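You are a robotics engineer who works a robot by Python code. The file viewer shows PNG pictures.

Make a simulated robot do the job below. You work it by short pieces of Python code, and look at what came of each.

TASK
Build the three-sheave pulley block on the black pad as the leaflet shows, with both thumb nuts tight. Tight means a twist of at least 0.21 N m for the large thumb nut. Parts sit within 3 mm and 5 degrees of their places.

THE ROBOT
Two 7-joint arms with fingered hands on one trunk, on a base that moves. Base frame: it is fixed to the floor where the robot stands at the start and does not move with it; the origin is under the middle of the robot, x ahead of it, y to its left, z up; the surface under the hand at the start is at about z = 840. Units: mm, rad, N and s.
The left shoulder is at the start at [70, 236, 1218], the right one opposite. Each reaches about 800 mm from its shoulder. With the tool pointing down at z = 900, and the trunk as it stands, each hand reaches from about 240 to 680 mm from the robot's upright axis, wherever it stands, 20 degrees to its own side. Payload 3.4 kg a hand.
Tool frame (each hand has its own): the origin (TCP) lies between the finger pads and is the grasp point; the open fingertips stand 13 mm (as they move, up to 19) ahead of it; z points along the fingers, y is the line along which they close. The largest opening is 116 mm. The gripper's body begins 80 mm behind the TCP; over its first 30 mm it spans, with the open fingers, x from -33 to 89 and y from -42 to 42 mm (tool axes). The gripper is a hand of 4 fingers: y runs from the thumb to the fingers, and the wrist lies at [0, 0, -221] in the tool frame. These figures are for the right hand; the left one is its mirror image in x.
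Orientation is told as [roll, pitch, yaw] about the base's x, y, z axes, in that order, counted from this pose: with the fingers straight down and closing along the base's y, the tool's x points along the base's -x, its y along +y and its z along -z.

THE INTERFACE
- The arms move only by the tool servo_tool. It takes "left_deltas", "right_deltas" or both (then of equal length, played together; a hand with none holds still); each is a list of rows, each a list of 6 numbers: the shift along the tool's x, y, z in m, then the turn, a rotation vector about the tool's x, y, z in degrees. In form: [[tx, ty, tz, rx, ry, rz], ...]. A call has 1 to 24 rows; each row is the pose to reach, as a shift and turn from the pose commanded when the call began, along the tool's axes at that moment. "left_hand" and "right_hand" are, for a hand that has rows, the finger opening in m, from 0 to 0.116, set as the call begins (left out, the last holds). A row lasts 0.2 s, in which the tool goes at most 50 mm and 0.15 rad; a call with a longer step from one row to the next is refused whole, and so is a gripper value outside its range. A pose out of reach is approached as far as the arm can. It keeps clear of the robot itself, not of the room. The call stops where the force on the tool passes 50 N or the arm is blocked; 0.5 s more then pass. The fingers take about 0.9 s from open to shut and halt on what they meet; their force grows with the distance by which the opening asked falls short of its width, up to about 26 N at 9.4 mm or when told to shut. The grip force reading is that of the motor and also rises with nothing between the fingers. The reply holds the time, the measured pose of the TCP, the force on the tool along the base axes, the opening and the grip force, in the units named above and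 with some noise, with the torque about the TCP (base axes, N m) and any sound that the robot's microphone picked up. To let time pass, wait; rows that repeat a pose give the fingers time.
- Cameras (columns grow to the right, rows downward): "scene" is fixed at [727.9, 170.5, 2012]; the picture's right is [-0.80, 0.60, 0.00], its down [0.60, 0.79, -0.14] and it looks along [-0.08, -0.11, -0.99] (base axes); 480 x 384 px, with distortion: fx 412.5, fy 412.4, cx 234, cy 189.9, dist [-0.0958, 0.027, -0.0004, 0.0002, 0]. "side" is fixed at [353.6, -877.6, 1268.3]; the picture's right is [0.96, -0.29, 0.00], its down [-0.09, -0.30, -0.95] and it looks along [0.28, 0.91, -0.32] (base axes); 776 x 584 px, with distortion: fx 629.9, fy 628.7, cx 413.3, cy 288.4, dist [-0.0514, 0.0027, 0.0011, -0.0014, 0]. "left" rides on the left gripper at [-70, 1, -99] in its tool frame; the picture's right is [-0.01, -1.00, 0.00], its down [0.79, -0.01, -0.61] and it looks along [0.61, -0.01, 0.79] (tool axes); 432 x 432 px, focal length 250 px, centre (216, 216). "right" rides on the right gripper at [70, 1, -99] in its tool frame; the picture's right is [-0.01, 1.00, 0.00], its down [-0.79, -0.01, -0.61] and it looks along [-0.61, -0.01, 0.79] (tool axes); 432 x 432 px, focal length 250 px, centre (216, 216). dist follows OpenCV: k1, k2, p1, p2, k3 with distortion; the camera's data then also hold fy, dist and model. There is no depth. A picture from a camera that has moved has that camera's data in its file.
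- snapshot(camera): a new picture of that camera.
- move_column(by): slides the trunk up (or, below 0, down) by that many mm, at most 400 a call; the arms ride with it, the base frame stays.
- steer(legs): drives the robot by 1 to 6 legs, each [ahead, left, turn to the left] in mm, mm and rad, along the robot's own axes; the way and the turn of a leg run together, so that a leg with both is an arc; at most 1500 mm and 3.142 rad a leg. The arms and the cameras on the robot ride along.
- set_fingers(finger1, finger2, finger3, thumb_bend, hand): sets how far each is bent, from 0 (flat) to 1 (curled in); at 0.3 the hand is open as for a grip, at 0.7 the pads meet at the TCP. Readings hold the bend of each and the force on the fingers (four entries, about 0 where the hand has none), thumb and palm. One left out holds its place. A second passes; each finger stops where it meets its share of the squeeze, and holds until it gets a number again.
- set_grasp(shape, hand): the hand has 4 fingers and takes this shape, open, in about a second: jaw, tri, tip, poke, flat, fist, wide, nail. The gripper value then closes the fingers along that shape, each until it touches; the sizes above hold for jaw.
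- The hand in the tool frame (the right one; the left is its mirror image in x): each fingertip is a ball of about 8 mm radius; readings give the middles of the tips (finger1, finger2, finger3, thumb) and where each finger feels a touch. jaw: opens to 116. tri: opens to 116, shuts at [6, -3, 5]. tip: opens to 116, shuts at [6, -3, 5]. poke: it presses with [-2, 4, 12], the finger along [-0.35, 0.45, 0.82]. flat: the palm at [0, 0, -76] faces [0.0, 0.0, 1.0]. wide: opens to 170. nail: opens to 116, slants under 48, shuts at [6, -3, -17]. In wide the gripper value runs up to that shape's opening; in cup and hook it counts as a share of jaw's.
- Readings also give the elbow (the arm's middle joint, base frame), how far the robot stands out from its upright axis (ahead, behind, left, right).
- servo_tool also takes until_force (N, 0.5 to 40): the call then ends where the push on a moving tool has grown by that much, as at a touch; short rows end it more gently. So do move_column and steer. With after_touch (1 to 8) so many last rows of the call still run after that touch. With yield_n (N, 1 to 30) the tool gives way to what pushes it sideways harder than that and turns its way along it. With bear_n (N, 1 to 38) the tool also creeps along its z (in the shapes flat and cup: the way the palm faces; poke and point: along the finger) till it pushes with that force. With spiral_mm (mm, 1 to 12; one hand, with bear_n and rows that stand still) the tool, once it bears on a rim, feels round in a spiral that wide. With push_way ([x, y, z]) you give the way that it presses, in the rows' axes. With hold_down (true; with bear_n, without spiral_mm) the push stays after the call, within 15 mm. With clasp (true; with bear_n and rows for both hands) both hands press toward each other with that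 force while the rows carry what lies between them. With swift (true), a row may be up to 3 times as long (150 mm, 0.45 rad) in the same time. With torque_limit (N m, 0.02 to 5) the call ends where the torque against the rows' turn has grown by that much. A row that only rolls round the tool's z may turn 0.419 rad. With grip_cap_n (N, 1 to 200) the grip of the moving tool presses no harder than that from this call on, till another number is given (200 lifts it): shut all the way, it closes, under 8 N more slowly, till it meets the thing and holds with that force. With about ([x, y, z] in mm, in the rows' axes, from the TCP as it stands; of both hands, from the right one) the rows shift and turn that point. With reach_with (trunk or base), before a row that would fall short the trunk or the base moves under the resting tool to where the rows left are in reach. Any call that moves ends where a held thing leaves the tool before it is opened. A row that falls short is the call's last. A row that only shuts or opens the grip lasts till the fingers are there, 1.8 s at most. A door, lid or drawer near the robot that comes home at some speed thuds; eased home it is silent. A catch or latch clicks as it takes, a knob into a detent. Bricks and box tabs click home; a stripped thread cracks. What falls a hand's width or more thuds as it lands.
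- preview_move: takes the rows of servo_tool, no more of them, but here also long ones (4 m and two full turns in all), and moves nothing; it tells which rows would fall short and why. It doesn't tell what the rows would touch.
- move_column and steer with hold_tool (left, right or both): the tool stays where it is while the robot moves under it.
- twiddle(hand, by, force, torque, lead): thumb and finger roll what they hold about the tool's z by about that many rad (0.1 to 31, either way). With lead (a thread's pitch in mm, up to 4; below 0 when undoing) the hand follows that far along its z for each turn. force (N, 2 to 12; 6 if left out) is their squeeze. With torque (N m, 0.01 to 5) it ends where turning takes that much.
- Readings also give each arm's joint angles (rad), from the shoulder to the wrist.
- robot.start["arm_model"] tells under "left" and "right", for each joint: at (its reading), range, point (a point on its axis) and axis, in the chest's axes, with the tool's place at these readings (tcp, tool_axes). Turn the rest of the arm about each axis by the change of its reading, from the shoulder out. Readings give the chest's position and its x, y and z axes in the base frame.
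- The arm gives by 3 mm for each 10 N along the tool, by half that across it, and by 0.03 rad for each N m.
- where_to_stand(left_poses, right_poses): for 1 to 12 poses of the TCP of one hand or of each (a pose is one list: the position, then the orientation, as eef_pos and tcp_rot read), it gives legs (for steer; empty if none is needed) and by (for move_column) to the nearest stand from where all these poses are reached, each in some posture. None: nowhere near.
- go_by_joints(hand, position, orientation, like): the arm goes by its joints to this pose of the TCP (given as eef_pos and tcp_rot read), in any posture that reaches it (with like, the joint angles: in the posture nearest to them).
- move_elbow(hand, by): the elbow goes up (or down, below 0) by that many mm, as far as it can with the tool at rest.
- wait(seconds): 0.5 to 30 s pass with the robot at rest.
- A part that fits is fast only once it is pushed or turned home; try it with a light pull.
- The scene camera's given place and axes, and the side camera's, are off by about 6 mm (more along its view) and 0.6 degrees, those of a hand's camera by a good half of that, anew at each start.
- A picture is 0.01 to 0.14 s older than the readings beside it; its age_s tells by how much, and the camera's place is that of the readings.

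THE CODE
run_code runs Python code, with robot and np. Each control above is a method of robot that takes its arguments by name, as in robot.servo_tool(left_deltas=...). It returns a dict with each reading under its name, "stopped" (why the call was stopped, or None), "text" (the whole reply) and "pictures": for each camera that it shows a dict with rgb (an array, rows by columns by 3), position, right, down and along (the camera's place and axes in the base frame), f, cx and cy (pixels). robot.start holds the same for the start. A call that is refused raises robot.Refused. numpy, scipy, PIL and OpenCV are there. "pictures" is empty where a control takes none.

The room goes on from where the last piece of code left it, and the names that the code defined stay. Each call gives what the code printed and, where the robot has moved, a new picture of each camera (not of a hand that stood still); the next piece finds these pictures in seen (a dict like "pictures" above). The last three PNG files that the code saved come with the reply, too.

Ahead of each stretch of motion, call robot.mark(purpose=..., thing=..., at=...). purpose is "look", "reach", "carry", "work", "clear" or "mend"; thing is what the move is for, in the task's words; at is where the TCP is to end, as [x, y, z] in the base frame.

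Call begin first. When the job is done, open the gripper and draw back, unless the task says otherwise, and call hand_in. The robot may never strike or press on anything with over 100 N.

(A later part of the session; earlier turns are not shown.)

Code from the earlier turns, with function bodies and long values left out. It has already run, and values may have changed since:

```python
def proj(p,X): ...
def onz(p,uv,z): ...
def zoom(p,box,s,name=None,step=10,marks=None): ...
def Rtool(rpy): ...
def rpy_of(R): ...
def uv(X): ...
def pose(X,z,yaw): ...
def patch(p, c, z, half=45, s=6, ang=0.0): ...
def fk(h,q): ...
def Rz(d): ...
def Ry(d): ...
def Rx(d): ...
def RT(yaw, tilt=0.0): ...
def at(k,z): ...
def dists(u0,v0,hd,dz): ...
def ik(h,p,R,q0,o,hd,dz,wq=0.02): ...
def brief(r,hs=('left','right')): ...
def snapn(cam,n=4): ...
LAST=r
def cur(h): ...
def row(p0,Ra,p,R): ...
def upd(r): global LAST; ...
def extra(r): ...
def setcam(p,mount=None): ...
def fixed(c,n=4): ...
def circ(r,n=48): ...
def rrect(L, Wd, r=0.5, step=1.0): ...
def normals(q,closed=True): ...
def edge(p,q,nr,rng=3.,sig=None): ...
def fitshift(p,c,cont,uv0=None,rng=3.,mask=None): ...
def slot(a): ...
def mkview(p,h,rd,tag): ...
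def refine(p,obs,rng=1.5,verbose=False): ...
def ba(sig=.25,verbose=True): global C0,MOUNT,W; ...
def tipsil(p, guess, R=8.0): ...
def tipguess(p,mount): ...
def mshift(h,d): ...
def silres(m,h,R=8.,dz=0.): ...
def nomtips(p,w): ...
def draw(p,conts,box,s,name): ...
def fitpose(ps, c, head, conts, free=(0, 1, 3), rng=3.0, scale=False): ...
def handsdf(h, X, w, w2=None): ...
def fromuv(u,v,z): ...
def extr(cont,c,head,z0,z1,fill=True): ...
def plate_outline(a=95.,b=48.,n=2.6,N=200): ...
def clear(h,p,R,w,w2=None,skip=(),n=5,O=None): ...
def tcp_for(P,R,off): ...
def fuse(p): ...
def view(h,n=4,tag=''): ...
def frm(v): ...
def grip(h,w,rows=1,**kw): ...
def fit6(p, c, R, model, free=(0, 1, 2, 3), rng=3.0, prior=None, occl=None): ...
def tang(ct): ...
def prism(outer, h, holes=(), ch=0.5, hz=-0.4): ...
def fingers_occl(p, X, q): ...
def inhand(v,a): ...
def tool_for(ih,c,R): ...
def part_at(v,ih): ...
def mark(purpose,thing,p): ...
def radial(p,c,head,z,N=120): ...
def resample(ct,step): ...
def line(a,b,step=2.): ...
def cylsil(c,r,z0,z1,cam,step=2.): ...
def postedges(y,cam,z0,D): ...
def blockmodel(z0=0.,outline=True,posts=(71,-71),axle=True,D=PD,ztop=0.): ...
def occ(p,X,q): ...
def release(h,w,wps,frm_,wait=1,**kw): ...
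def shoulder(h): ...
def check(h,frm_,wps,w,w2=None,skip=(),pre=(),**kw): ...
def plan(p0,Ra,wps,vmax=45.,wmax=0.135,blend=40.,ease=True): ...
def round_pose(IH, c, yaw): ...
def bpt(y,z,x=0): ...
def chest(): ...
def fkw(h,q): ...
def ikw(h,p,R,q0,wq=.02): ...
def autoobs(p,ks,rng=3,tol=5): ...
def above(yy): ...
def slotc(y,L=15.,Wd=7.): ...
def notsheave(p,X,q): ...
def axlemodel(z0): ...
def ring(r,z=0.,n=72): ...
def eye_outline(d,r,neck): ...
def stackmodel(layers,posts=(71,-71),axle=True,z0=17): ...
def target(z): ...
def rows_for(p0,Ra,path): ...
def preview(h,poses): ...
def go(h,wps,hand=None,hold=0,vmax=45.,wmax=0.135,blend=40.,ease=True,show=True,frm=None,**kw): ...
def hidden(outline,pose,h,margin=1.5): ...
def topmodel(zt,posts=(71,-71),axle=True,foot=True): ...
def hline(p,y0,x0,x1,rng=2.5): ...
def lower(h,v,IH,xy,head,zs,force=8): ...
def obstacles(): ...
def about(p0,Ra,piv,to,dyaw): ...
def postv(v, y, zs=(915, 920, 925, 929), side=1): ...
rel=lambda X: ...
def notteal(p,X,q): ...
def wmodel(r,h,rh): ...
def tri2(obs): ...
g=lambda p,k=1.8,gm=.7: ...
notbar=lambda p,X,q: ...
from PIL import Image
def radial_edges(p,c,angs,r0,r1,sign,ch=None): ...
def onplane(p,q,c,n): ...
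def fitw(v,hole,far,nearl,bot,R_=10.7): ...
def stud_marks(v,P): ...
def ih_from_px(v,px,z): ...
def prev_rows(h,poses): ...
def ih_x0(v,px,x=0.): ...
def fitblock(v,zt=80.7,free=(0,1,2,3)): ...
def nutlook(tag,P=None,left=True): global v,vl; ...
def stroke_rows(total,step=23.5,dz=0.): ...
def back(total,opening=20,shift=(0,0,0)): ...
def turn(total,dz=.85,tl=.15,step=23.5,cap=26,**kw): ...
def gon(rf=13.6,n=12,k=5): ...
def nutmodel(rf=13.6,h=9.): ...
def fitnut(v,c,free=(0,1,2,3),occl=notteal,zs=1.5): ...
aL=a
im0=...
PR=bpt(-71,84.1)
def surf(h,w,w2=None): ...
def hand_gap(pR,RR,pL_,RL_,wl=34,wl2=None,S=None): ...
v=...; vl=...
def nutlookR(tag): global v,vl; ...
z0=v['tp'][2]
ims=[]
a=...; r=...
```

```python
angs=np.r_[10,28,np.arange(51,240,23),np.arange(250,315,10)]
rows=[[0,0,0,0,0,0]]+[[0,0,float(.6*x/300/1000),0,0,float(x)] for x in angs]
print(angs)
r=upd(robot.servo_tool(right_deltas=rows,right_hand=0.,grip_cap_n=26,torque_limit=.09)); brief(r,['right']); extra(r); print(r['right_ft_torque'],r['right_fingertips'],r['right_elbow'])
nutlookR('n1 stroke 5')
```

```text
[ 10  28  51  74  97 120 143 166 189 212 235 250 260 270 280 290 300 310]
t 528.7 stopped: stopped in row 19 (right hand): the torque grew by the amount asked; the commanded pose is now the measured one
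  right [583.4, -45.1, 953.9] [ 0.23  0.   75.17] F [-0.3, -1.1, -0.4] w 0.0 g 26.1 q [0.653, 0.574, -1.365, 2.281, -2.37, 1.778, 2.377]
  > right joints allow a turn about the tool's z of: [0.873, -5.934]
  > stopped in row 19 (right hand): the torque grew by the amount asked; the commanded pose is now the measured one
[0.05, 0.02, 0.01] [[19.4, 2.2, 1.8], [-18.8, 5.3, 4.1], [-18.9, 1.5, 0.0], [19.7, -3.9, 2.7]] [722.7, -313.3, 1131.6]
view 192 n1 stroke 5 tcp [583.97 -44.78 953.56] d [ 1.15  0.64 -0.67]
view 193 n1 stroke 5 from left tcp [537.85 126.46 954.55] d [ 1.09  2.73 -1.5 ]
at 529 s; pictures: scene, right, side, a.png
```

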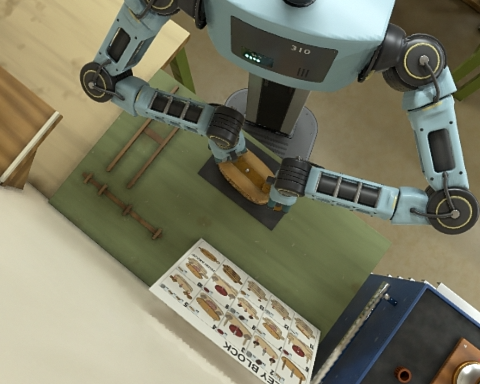

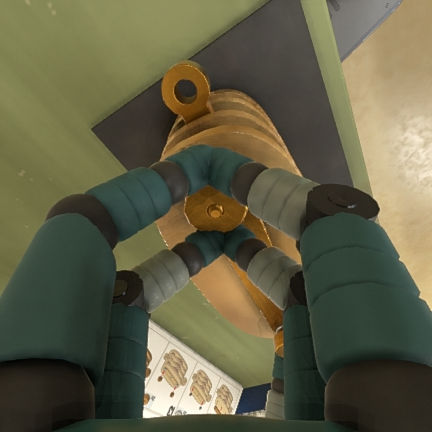

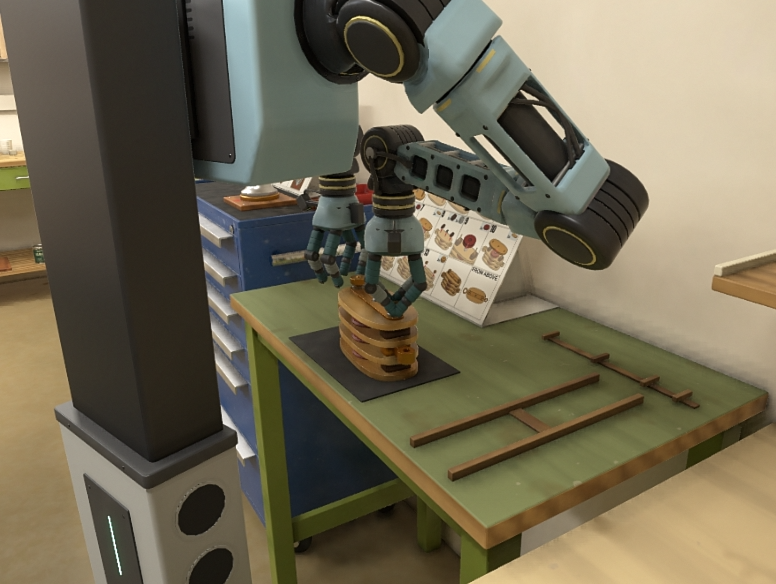

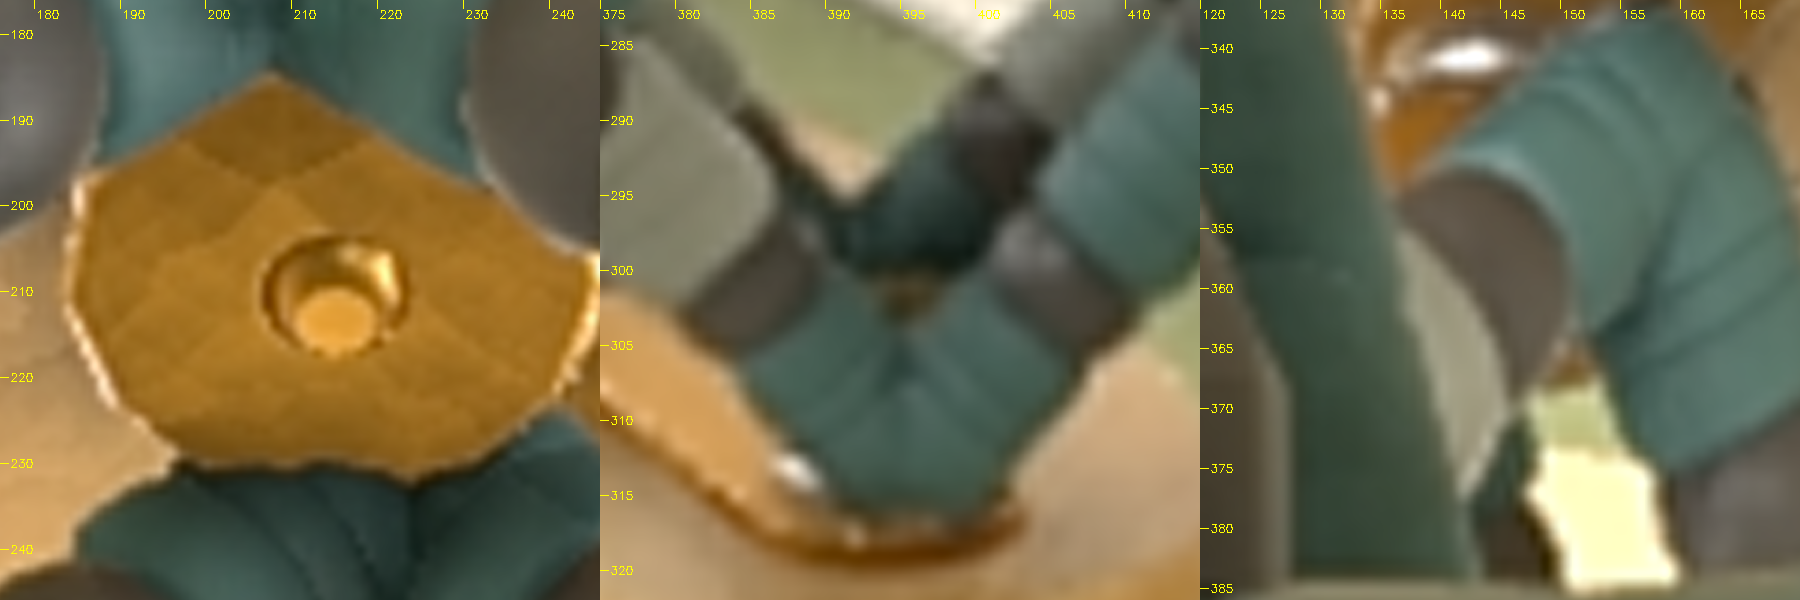

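```python
a=fitnut(vl,aL['c']); print('in tool',inhand(vl,a)[0]); 
p0,Ra=frm(vl); RL=RT(120+a['head']%30 if a['head']%30<15 else 90+a['head']%30,0)
OFFL=np.array([19.6,0,.3])
c=a['c'].copy(); c[2]=955.0
pt=tcp_for(c,RL,OFFL); print(Ra.T@(pt-p0))
print('gap',hand_gap(*frm(v),pt,RL),[hand_gap(*frm(v),tcp_for(c,RT(y,0),OFFL),RT(y,0),20,0) for y in (100,70,50)])
mark('reach','thumb nut',pt)
path=[(p0+(pt-p0)*s,RL) for s in (.2,.5,.78,.95,1)]
r=upd(robot.servo_tool(left_deltas=rows_for(p0,Ra,path),until_force=4)); brief(r,['left']); extra(r); print(r['left_finger forces'])
vl=view('left',8,'at left nut 2')
aL=fitnut(vl,c); print('in tool',inhand(vl,aL)[0])
zoom(g(vl,1.1,.95),(150,175,285,295),7,'a.png',marks=np.r_[aL['pts'][0],proj(vl,vl['tp']+vl['tips']@vl['tR'].T)])
```

```text
nut [560.68  96.96 954.75] flat normal 8.1 e 0.182 86
in tool [37.28 -1.39 -0.2 ]
[17.7  -0.54 -0.75]
gap (56.4, 'joint') [(58.5, 'joint'), (56.4, 'joint'), (52.8, 'joint')]
t 530.0 stopped: None
  left [547.4, 111.1, 955.6] [ -0.11  -0.17 127.77] F [-0.4, -0.2, -0.2] w 34.0 g 0.0 q [1.222, 0.684, -1.756, 2.192, -2.037, 1.412, 1.649]
  > left joints allow a turn about the tool's z of: [4.887, -1.92]
[0.1, 0.0, 0.0, 0.1, 0.0, 0.0]
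view 194 at left nut 2 tcp [548.02 112.58 955.25] d [ 1.24  2.96 -0.7 ]
nut [560.67  96.68 954.02] flat normal 7.5 e 0.151 83
in tool [20.33 -0.24  1.17]
at 530 s; pictures: scene, left, side, a.png
```

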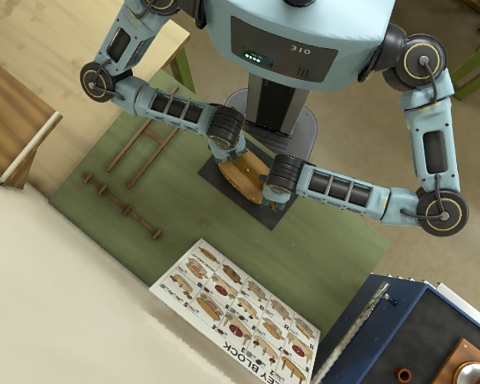

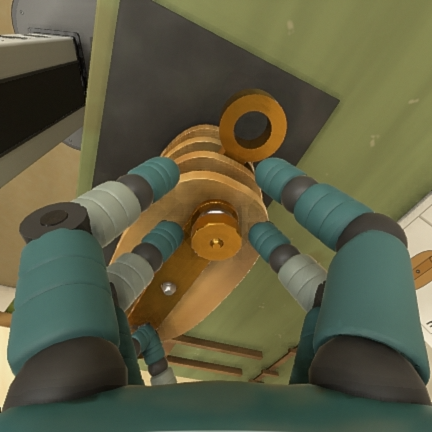

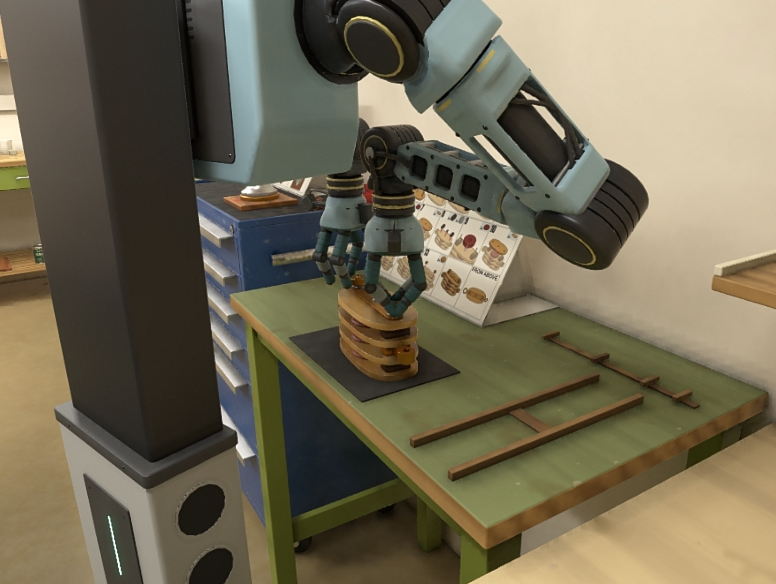

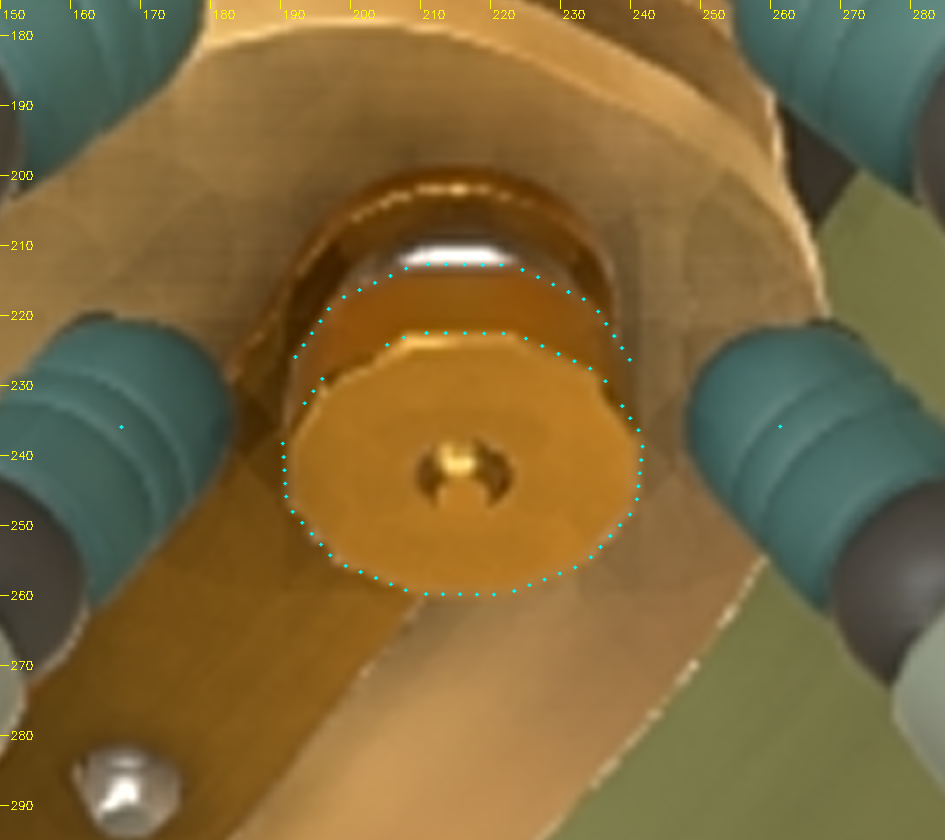

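```python
mark('work','thumb nut',vl['tp'])
y0=np.degrees(LAST['left_tcp_rot'][2])
rows=[[0,0,0,0,0,0]]+[[0,0,0,0,0,float(x)] for x in np.arange(1,16)*4.]
r=upd(robot.servo_tool(left_deltas=rows,left_hand=0.,grip_cap_n=20,about=[19.5,0,0],torque_limit=.34)); brief(r); extra(r)
print('turned',y0-np.degrees(r['left_tcp_rot'][2]),'T',r['left_ft_torque'],'F',r['left_ft_force'],'ff',r['left_finger forces'],r['left_fingertips'],r.get('left_touch'),'right T',r['right_ft_torque'])
vl=view('left',6,'left twisted')
a=fitnut(vl,aL['c']); print('in tool',inhand(vl,a)[0])
zoom(g(vl,1.1,.95),(150,175,285,295),7,'a.png',marks=np.r_[a['pts'][0],proj(vl,vl['tp']+vl['tips']@vl['tR'].T)])
```

```text
t 540.4 stopped: stopped in row 14 (left hand): the torque grew by the amount asked; the commanded pose is now the measured one
  left [561.1, 116.3, 956.3] [-0.11  0.23 86.06] F [0.2, 1.3, 1.1] w 6.7 g 19.7 q [1.321, 0.648, -1.827, 2.142, -1.972, 1.346, 0.915]
  right [583.0, -45.3, 953.9] [ 0.23 -0.06 75.06] F [-1.0, -1.5, -0.1] w 0.0 g 26.2 q [0.654, 0.574, -1.363, 2.286, -2.367, 1.784, 2.381]
  > left joints allow a turn about the tool's z of: [4.014, -2.618]
  > stopped in row 14 (left hand): the torque grew by the amount asked; the commanded pose is now the measured one
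turned 41.711327485523924 T [-0.01, -0.01, 0.19] F [0.2, 1.3, 1.1] ff [0.0, 18.5, 19.1, 0.1, 0.0, 0.1] [[-19.4, 6.4, 3.8], [19.5, 16.5, 4.1], [19.4, -19.0, 3.8], [-19.4, -4.2, 3.0]] [None, [18.2, 12.9, 3.1], [19.2, -14.2, 4.3], None] right T [0.01, 0.02, -0.01]
view 195 left twisted tcp [561.97 116.54 956.02] d [ 1.74  0.48 -0.57]
nut [561.46  96.43 955.14] flat normal 27.4 e 0.099 64
in tool [20.09 -0.93  0.91]
at 543 s; pictures: scene, left, side, a.png
```

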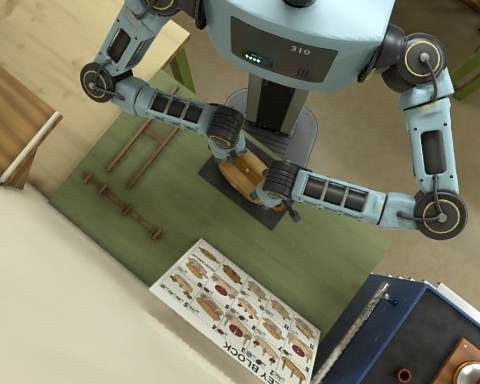

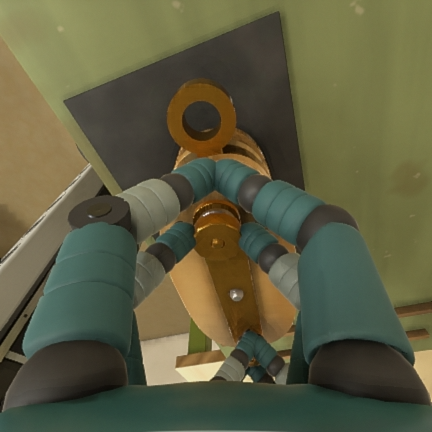

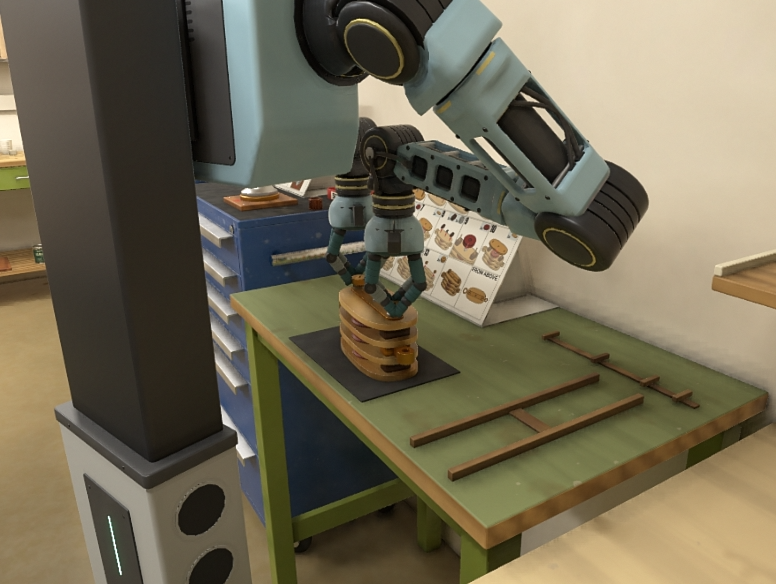

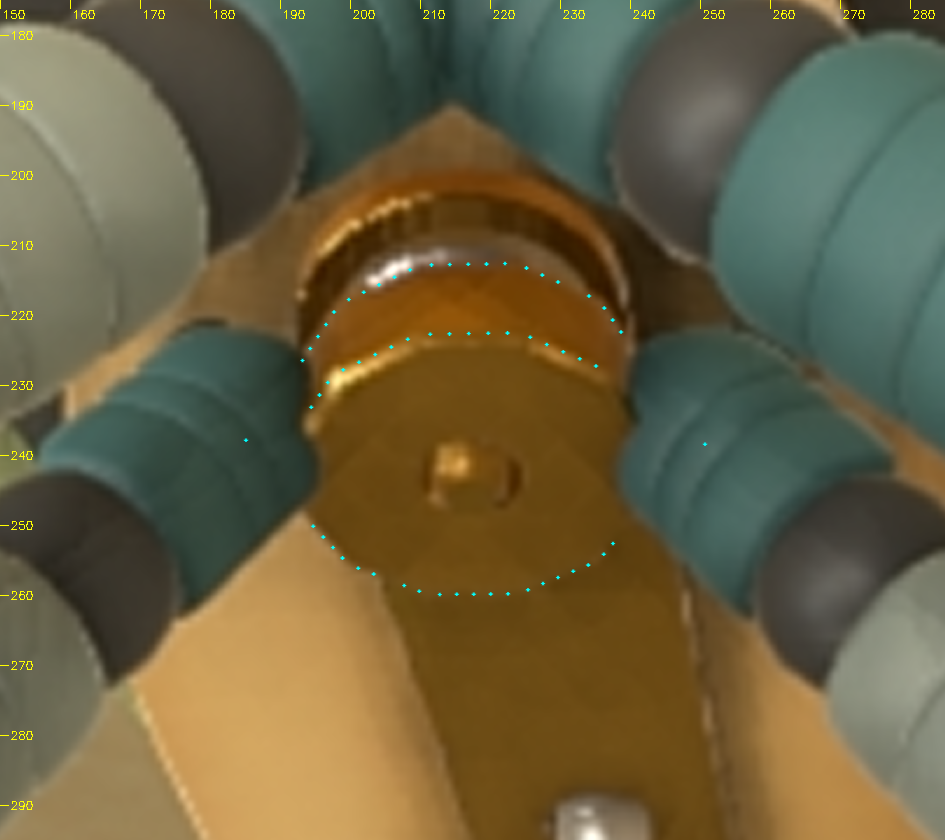

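```python
v=view('right',6,'before regrip right')
a=fitnut(v,v['tp']); print('in tool',inhand(v,a)[0]); c=a['c'].copy()
fl=a['head']%30
yr=fl+30*round((135-fl)/30); print('yaw',yr)
OFFR=np.array([-19.8,0,.5]); p0,Ra=frm(v)
RR=RT(yr,0); pt=tcp_for(c,RR,OFFR)
y00=np.degrees(LAST['right_tcp_rot'][2])
path=[(p0,Ra)]
for s in (.1,.23,.36,.49,.62,.75,.87,.96,1):
    R_=RT(y00+(yr-y00)*s,0); ih0=Ra.T@(c-p0); path.append((tcp_for(c,R_,ih0+(OFFR-ih0)*s),R_))
print('gap',[hand_gap(tcp_for(c,RT(y,0),OFFR),RT(y,0),*frm(vl),20,0,S=surf('right',35)) for y in (yr,100,70)])
print(preview('right',path+[(tcp_for(c,RT(y,0),OFFR),RT(y,0)) for y in (100,75,60)]).split('\n')[0])
mark('reach','thumb nut',pt)
r=upd(robot.servo_tool(right_deltas=rows_for(p0,Ra,path),right_hand=.035)); brief(r); extra(r); print(r['right_finger forces'],r['left_finger forces'])
v=view('right',8,'at right nut')
aR=fitnut(v,c); print('in tool',inhand(v,aR)[0])
zoom(g(v,1.2,.9),(150,175,285,295),7,'a.png',marks=np.r_[aR['pts'][0],proj(v,v['tp']+v['tips']@v['tR'].T)])
vl=view('left',6,'left holding'); a=fitnut(vl,aL['c']); print('left in tool',inhand(vl,a)[0])
```

```text
view 196 before regrip right tcp [583.73 -44.96 953.64] d [ 1.45  0.68 -0.53]
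nut [582.83 -44.21 953.47] flat normal 0.1 e 0.147 31
in tool [-0.49  1.05  0.17]
yaw 120.14082991367012
gap [(75.2, 'blk'), (77.6, 'blk'), (75.2, 'joint')]
every row is in reach
t 552.2 stopped: None
  left [561.5, 115.9, 956.0] [ 0.06  0.11 85.54] F [0.7, 0.7, 0.7] w 6.7 g 20.2 q [1.321, 0.648, -1.829, 2.142, -1.97, 1.344, 0.908]
  right [591.3, -60.5, 952.9] [  0.11   0.11 120.32] F [0.3, -0.2, 0.2] w 33.8 g 0.1 q [0.801, 0.668, -1.491, 2.334, -2.286, 1.681, 1.653]
  > right joints allow a turn about the tool's z of: [1.745, -5.061]
[0.1, 0.0, 0.1, 0.1, 0.2, 0.1] [0.1, 18.3, 18.7, 0.0, 0.0, 0.1]
view 197 at right nut tcp [591.95 -60.84 953.2 ] d [ 1.29 -0.68  0.61]
nut [583.33 -46.56 957.3 ] flat normal 13.6 e 0.161 63
in tool [-16.68   0.24  -4.12]
view 198 left holding tcp [562.2  116.12 956.21] d [1.4  0.44 0.41]
nut [561.7   96.64 956.22] flat normal 25.9 e 0.125 66
left in tool [19.45 -1.03  0.02]
at 559 s; pictures: scene, right, side, a.png
```

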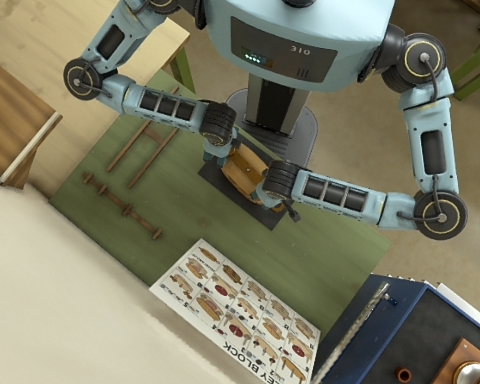

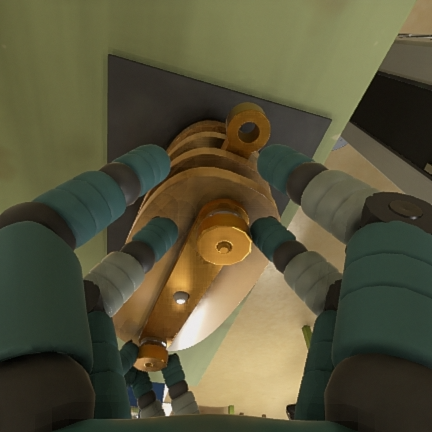

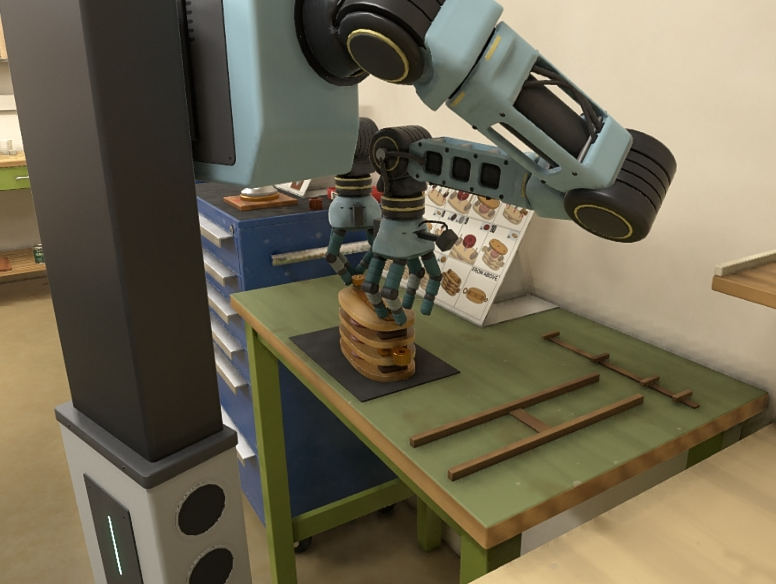

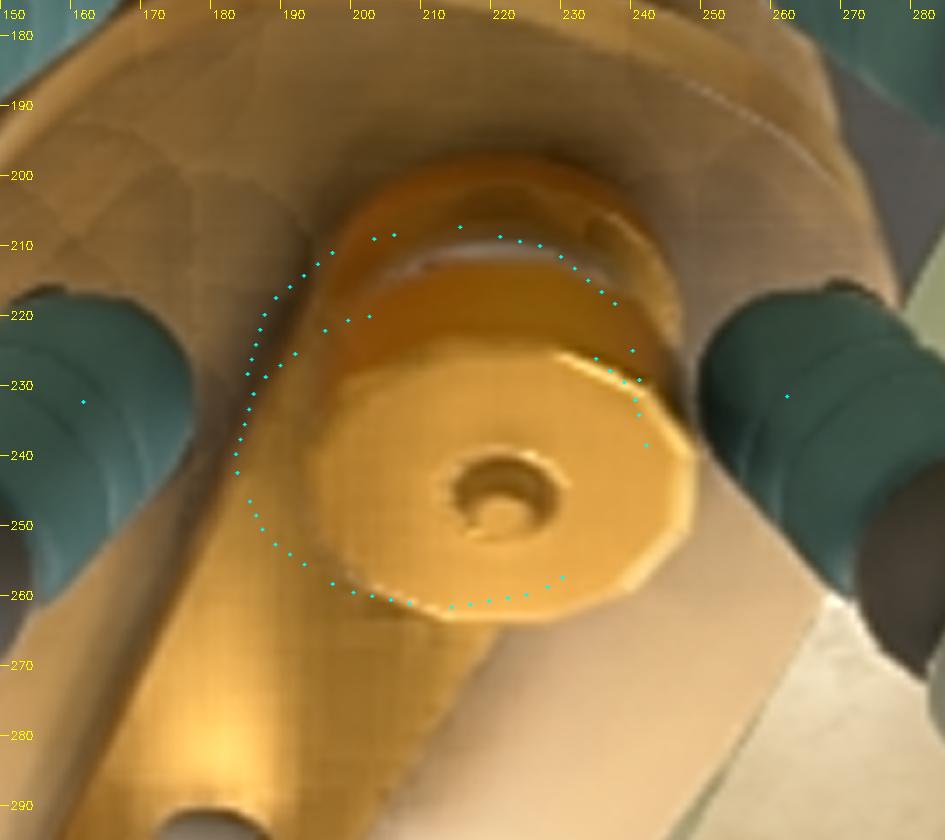

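```python
v=view('right',4,'at right nut b')
c=onz(v,np.array([[222,245.5]]),954.7)
aR=fitnut(v,c,zs=1.); ih=inhand(v,aR)[0]; print('in tool',ih)
p0,Ra=frm(v); fl=aR['head']%30; yr=fl+30*round((122-fl)/30); RR=RT(yr,0)
c=aR['c'].copy(); pt=tcp_for(c,RR,[-19.6,0,.4]); print(yr,Ra.T@(pt-p0))
if np.linalg.norm(pt-p0)<8 and abs(yr-120.3)<8:
    r=upd(robot.servo_tool(right_deltas=rows_for(p0,Ra,[(p0+(pt-p0)*s,RR) for s in (.6,1)]))); brief(r); extra(r); print(r['right_finger forces'],r['left_finger forces'],r['left_ft_torque'])
    v=view('right',6,'at right nut c')
    aR=fitnut(v,c,zs=1.); print('in tool',inhand(v,aR)[0])
zoom(g(v,1.2,.9),(150,175,285,295),7,'a.png',marks=np.r_[aR['pts'][0],proj(v,v['tp']+v['tips']@v['tR'].T)])
```

```text
view 199 at right nut b tcp [591.88 -60.82 953.23] d [ 1.16 -0.64  0.66]
nut [576.96 -44.7  955.24] flat normal 27.4 e 0.197 86
in tool [-21.44   4.75  -2.03]
117.40696328861938 [-1.87  5.74 -2.4 ]
t 564.0 stopped: None
  left [561.4, 116.0, 956.0] [ 0.06  0.11 85.54] F [1.3, -1.1, 0.2] w 6.7 g 20.2 q [1.321, 0.646, -1.829, 2.142, -1.972, 1.344, 0.908]
  right [585.5, -63.8, 956.0] [  0.11   0.17 117.34] F [0.4, 0.5, 0.6] w 34.1 g 0.2 q [0.789, 0.661, -1.485, 2.349, -2.295, 1.7, 1.716]
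  > right joints allow a turn about the tool's z of: [1.745, -5.411]
[0.0, 0.0, 0.0, 0.0, 0.1, 0.0] [0.0, 17.9, 18.2, 0.0, 0.0, 0.0] [0.0, -0.01, 0.09]
view 200 at right nut c tcp [586.15 -63.28 956.1 ] d [1.31 1.05 0.19]
nut [575.55 -45.28 955.19] flat normal 27.7 e 0.177 81
in tool [-20.86   1.12   0.85]
at 567 s; pictures: scene, right, side, a.png
```

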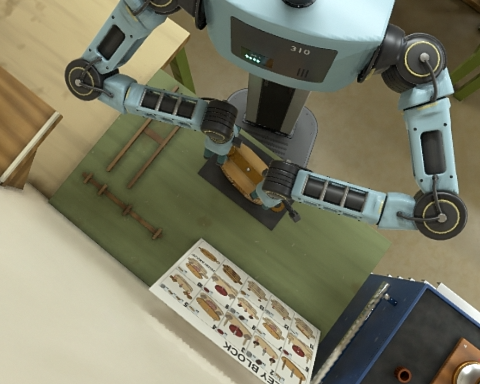

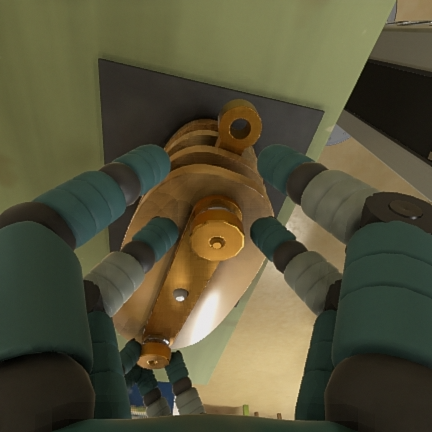

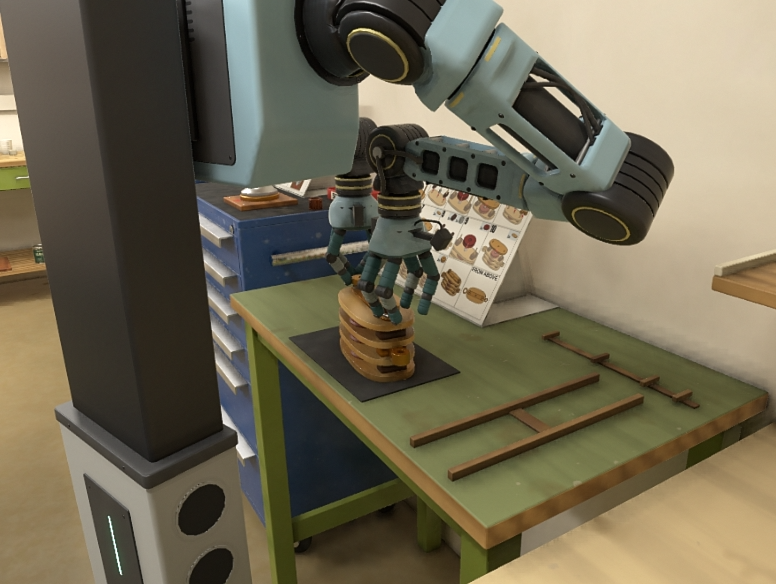

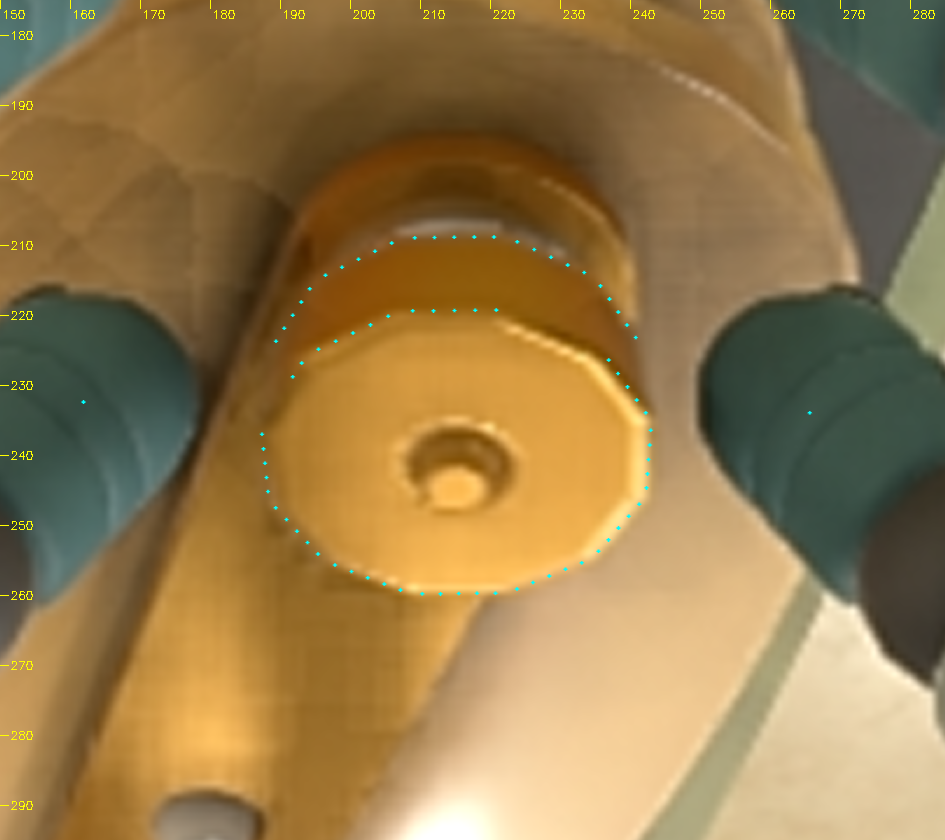

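```python
mark('work','thumb nut',v['tp'])
y0=np.degrees(LAST['right_tcp_rot'][2])
sh=[-.0011,.0013,0.]
rows=[sh+[0,0,0],sh+[0,0,0]]+[sh+[0,0,float(x)] for x in np.arange(1,20)*4.]
r=upd(robot.servo_tool(right_deltas=rows,right_hand=0.,grip_cap_n=20,about=[-19.7,0,0],torque_limit=.34)); brief(r); extra(r)
print('turned',y0-np.degrees(r['right_tcp_rot'][2]),'T',r['right_ft_torque'],'F',r['right_ft_force'],'ff',r['right_finger forces'],r['right_fingertips'],r.get('right_touch'),'left T',r['left_ft_torque'],r['left_finger forces'])
v=view('right',4,'right twisted'); vl=view('left',4,'left holding 2')
sd=fixed('side',6); sc=fixed('scene',6)
a=fitnut(v,aR['c']); print('in tool',inhand(v,a)[0]); aR2=a
zoom(g(v,1.2,.9),(150,175,285,295),7,'a.png',marks=np.r_[a['pts'][0],proj(v,v['tp']+v['tips']@v['tR'].T)])
aL2=fitnut(vl,[561.6,96.5,955.2]); print('left in tool',inhand(vl,aL2)[0])
```

```text
t 574.5 stopped: None
  left [561.6, 116.0, 955.9] [ 0.06  0.11 85.43] F [2.2, -1.0, -0.6] w 6.7 g 20.2 q [1.319, 0.646, -1.829, 2.138, -1.972, 1.342, 0.906]
  right [559.9, -57.6, 955.5] [ 0.23  0.06 41.77] F [-2.5, 0.2, 0.5] w 6.0 g 20.1 q [0.485, 0.543, -1.295, 2.347, -2.494, 1.88, 2.936]
  > right joints allow a turn about the tool's z of: [0.175, -6.283]
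turned 75.57313317775558 T [0.04, 0.01, 0.34] F [-2.5, 0.2, 0.5] ff [0.0, 19.9, 17.9, 0.0, 0.1, 0.0] [[19.1, 6.8, 4.0], [-18.9, 19.8, 3.7], [-19.9, -15.1, 3.6], [18.4, -3.4, 3.2]] [None, [-18.6, 14.4, 4.6], [-18.1, -10.1, 3.9], None] left T [0.0, -0.01, 0.08] [0.1, 16.4, 18.7, 0.1, 0.1, 0.0]
view 201 right twisted tcp [560.13 -58.21 956.23] d [ 0.45 -1.22  1.46]
view 202 left holding 2 tcp [562.27 116.17 956.11] d [1.34 0.33 0.42]
nut [575.18 -45.42 955.28] flat normal 9.5 e 0.173 49
in tool [-19.75  -0.49   0.92]
nut [561.76  95.97 955.59] flat normal 24.3 e 0.108 60
left in tool [20.17 -1.08  0.55]
at 583 s; pictures: scene, right, side, a.png
```

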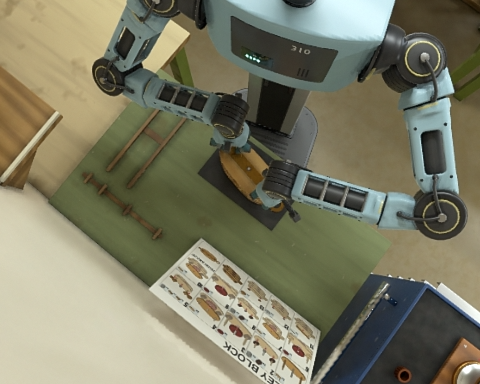

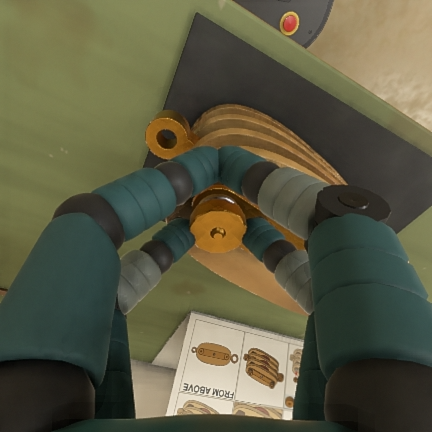

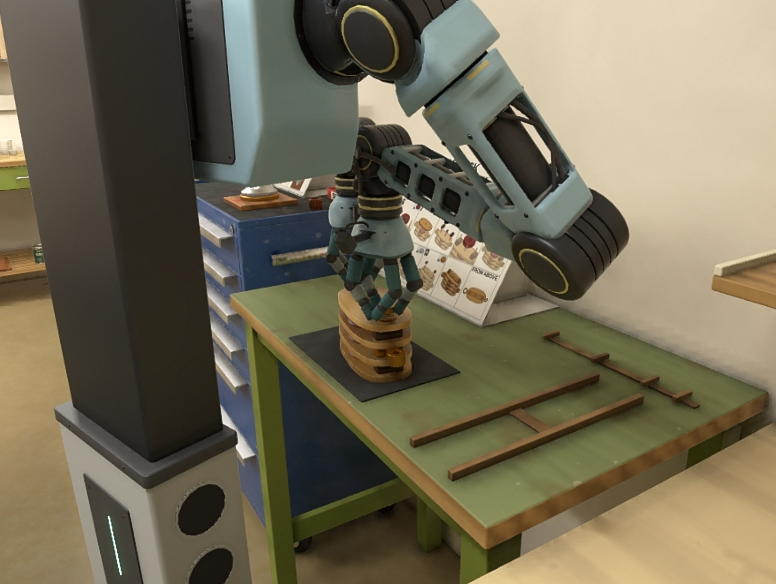

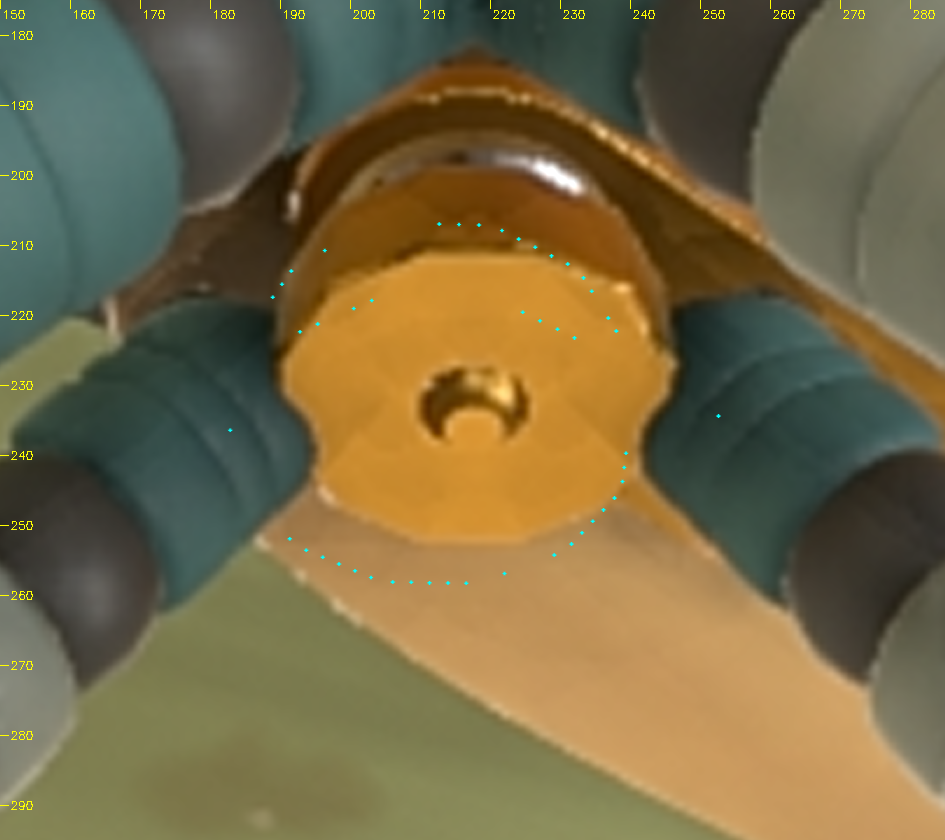

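```python
v=view('right',3,'before restore'); vl=view('left',3,'before restore')
# right nut: find its hole (darkest blob) near the last place
im=v['f32'].mean(2); from scipy.ndimage import gaussian_filter as gf
sub=gf(im,2.5)[212:245,203:232]; iy,ix=np.unravel_index(sub.argmin(),sub.shape); print('hole px',203+ix,212+iy)
cR=onz(v,np.array([[217.5,212+iy+1.]]),954.9)
aR2=fit6(v,cR,Rz(11.5),nutmodel(),free=(0,1,3),rng=3,prior=[3,3,1,30,5,5],occl=notteal); cR=aR2['c']; print('right nut',cR,inhand(v,aR2)[0],aR2['e'],aR2['n'])
cL=aL2['c']-[.8,1.2,0]
tL=np.array([558.4,91.7,0]); tR=np.array([590.5,-46.5,0])
hd_now=np.degrees(np.arctan2(*(cL-cR)[[1,0]]))-90; dth=13.1-hd_now
dL=(tL-cL)*[1,1,0]; dR=(tR-cR)*[1,1,0]; print('heading',hd_now,'span',np.linalg.norm((cL-cR)[:2]),'moves',dL,dR)
zoom(g(v,1.2,.9),(150,175,285,295),5,'a.png',marks=aR2['pts'][0])
xin=inhand(v,aR2)[0][0]
if -21<xin<-11 and np.linalg.norm(dR)<26 and 139<np.linalg.norm((cL-cR)[:2])<147:
    S=(.08,.24,.44,.64,.82,.95,1.02)
    def pth(f,c,d): return [about(f[0],f[1],c,c+d*s,(dth-1)*s) for s in S]
    pl_,pr_=pth(frm(vl),cL,dL),pth(frm(v),cR,dR)
    mark('mend','pulley block',pr_[-1][0])
    r=upd(robot.servo_tool(left_deltas=rows_for(*frm(vl),pl_),right_deltas=rows_for(*frm(v),pr_))); brief(r); extra(r)
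    print('T',r['left_ft_torque'],r['right_ft_torque'],r['left_finger forces'],r['right_finger forces'])
    mark('clear','thumb nuts',pr_[-1][0])
    r=upd(robot.servo_tool(left_deltas=[[0]*6],right_deltas=[[0]*6],left_hand=.04,right_hand=.04)); brief(r); extra(r)
    v=view('right',6,'released'); vl=view('left',6,'released')
    sd=fixed('side',12)
    im1=zoom(g(sd,1.3,.85),(280,270,470,410),4.5,step=20)
    Image.fromarray(np.hstack([im0,im1])).save('b.png')
```

```text
view 203 before restore tcp [560.74 -57.62 955.39] d [ 1.68 -0.03 -0.22]
view 204 before restore tcp [562.22 116.12 956.11] d [1.23 0.23 0.42]
hole px 203 212
right nut [562.09 -53.06 954.9 ] [-4.03  2.51  0.49] 0.19272731911992363 32
heading 0.43795616333517273 span 147.83756721901162 moves [-2.56 -3.07 -0.  ] [28.41  6.56 -0.  ]
at 587 s; pictures: a.png
```

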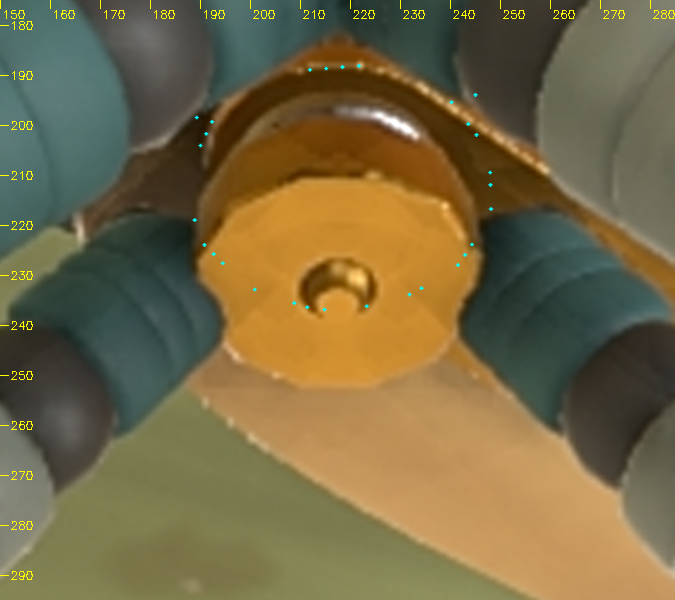

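```python
cR=onz(v,np.array([[217.5,232.8]]),954.9)
xin=(v['tR'].T@(cR-v['tp']))[0]; print('right nut',cR,xin)
hd_now=np.degrees(np.arctan2(*(cL-cR)[[1,0]]))-90; dth=13.1-hd_now
dL=(tL-cL)*[1,1,0]; dR=(tR-cR)*[1,1,0]; span=np.linalg.norm((cL-cR)[:2]); print('heading',hd_now,'span',span,'moves',dL,dR)
if -21<xin<-11 and np.linalg.norm(dR)<26 and 139<span<146:
    # keep the distance between the hands as it is
    ax_=Rz(13.1)@np.array([0,1.,0]); ex=span-np.linalg.norm((tL-tR)[:2]); dL=dL+ax_*ex/2; dR=dR-ax_*ex/2
    S=(.08,.24,.44,.64,.82,.95,1.02)
    def pth(f,c,d): return [about(f[0],f[1],c,c+d*s,(dth-1)*s) for s in S]
    pl_,pr_=pth(frm(vl),cL,dL),pth(frm(v),cR,dR)
    mark('mend','pulley block',pr_[-1][0])
    r=upd(robot.servo_tool(left_deltas=rows_for(*frm(vl),pl_),right_deltas=rows_for(*frm(v),pr_))); brief(r); extra(r)
    print('T',r['left_ft_torque'],r['right_ft_torque'],r['left_finger forces'],r['right_finger forces'])
    mark('clear','thumb nuts',pr_[-1][0])
    r=upd(robot.servo_tool(left_deltas=[[0]*6],right_deltas=[[0]*6],left_hand=.04,right_hand=.04)); brief(r); extra(r)
    v=view('right',6,'released'); vl=view('left',6,'released')
    sd=fixed('side',12)
    im1=zoom(g(sd,1.3,.85),(280,270,470,410),4.5,step=20)
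    Image.fromarray(np.hstack([im0,im1])).save('b.png')
    Image.fromarray(np.hstack([zoom(g(v,1.2,.9),(150,175,285,295),6),zoom(g(vl,1.2,.9),(150,175,285,295),6)])).save('a.png')
```

```text
right nut [570.38 -46.03 954.9 ] -14.903663259608798
heading 3.829571215393827 span 141.11359524581127 moves [-2.56 -3.07 -0.  ] [20.12 -0.47 -0.  ]
t 589.4 stopped: None
  left [555.5, 111.7, 955.4] [-0.11  0.17 93.97] F [3.2, -2.7, -2.3] w 6.7 g 19.6 q [1.297, 0.656, -1.817, 2.164, -1.993, 1.358, 1.066]
  right [581.0, -58.3, 956.2] [ 0.17 -0.06 49.85] F [-3.8, 3.4, -1.9] w 5.7 g 20.1 q [0.532, 0.602, -1.279, 2.342, -2.438, 1.836, 2.765]
  > left joints allow a turn about the tool's z of: [4.189, -2.443]
  > right joints allow a turn about the tool's z of: [0.524, -6.283]
T [0.05, -0.02, 0.1] [0.0, 0.05, 0.14] [0.1, 16.8, 18.5, 0.0, 0.0, 0.0] [0.0, 20.3, 16.2, 0.0, 0.0, 0.0]
t 591.6 stopped: None
  left [555.2, 111.9, 955.2] [-0.11  0.23 93.68] F [-0.3, 0.6, -0.1] w 39.2 g 0.0 q [1.297, 0.658, -1.817, 2.164, -1.993, 1.356, 1.061]
  right [582.6, -59.1, 955.2] [ 0.11 -0.11 50.08] F [-0.2, 0.4, -0.2] w 40.1 g 0.0 q [0.532, 0.602, -1.279, 2.34, -2.438, 1.834, 2.763]
  > left joints allow a turn about the tool's z of: [4.189, -2.443]
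  > right joints allow a turn about the tool's z of: [0.524, -6.283]
view 205 released tcp [582.78 -59.39 955.9 ] d [ 0.36 -0.57  1.41]
view 206 released tcp [555.69 112.47 955.45] d [0.99 1.14 0.5 ]
at 592 s; pictures: scene, right, left, side, b.png, a.png
```

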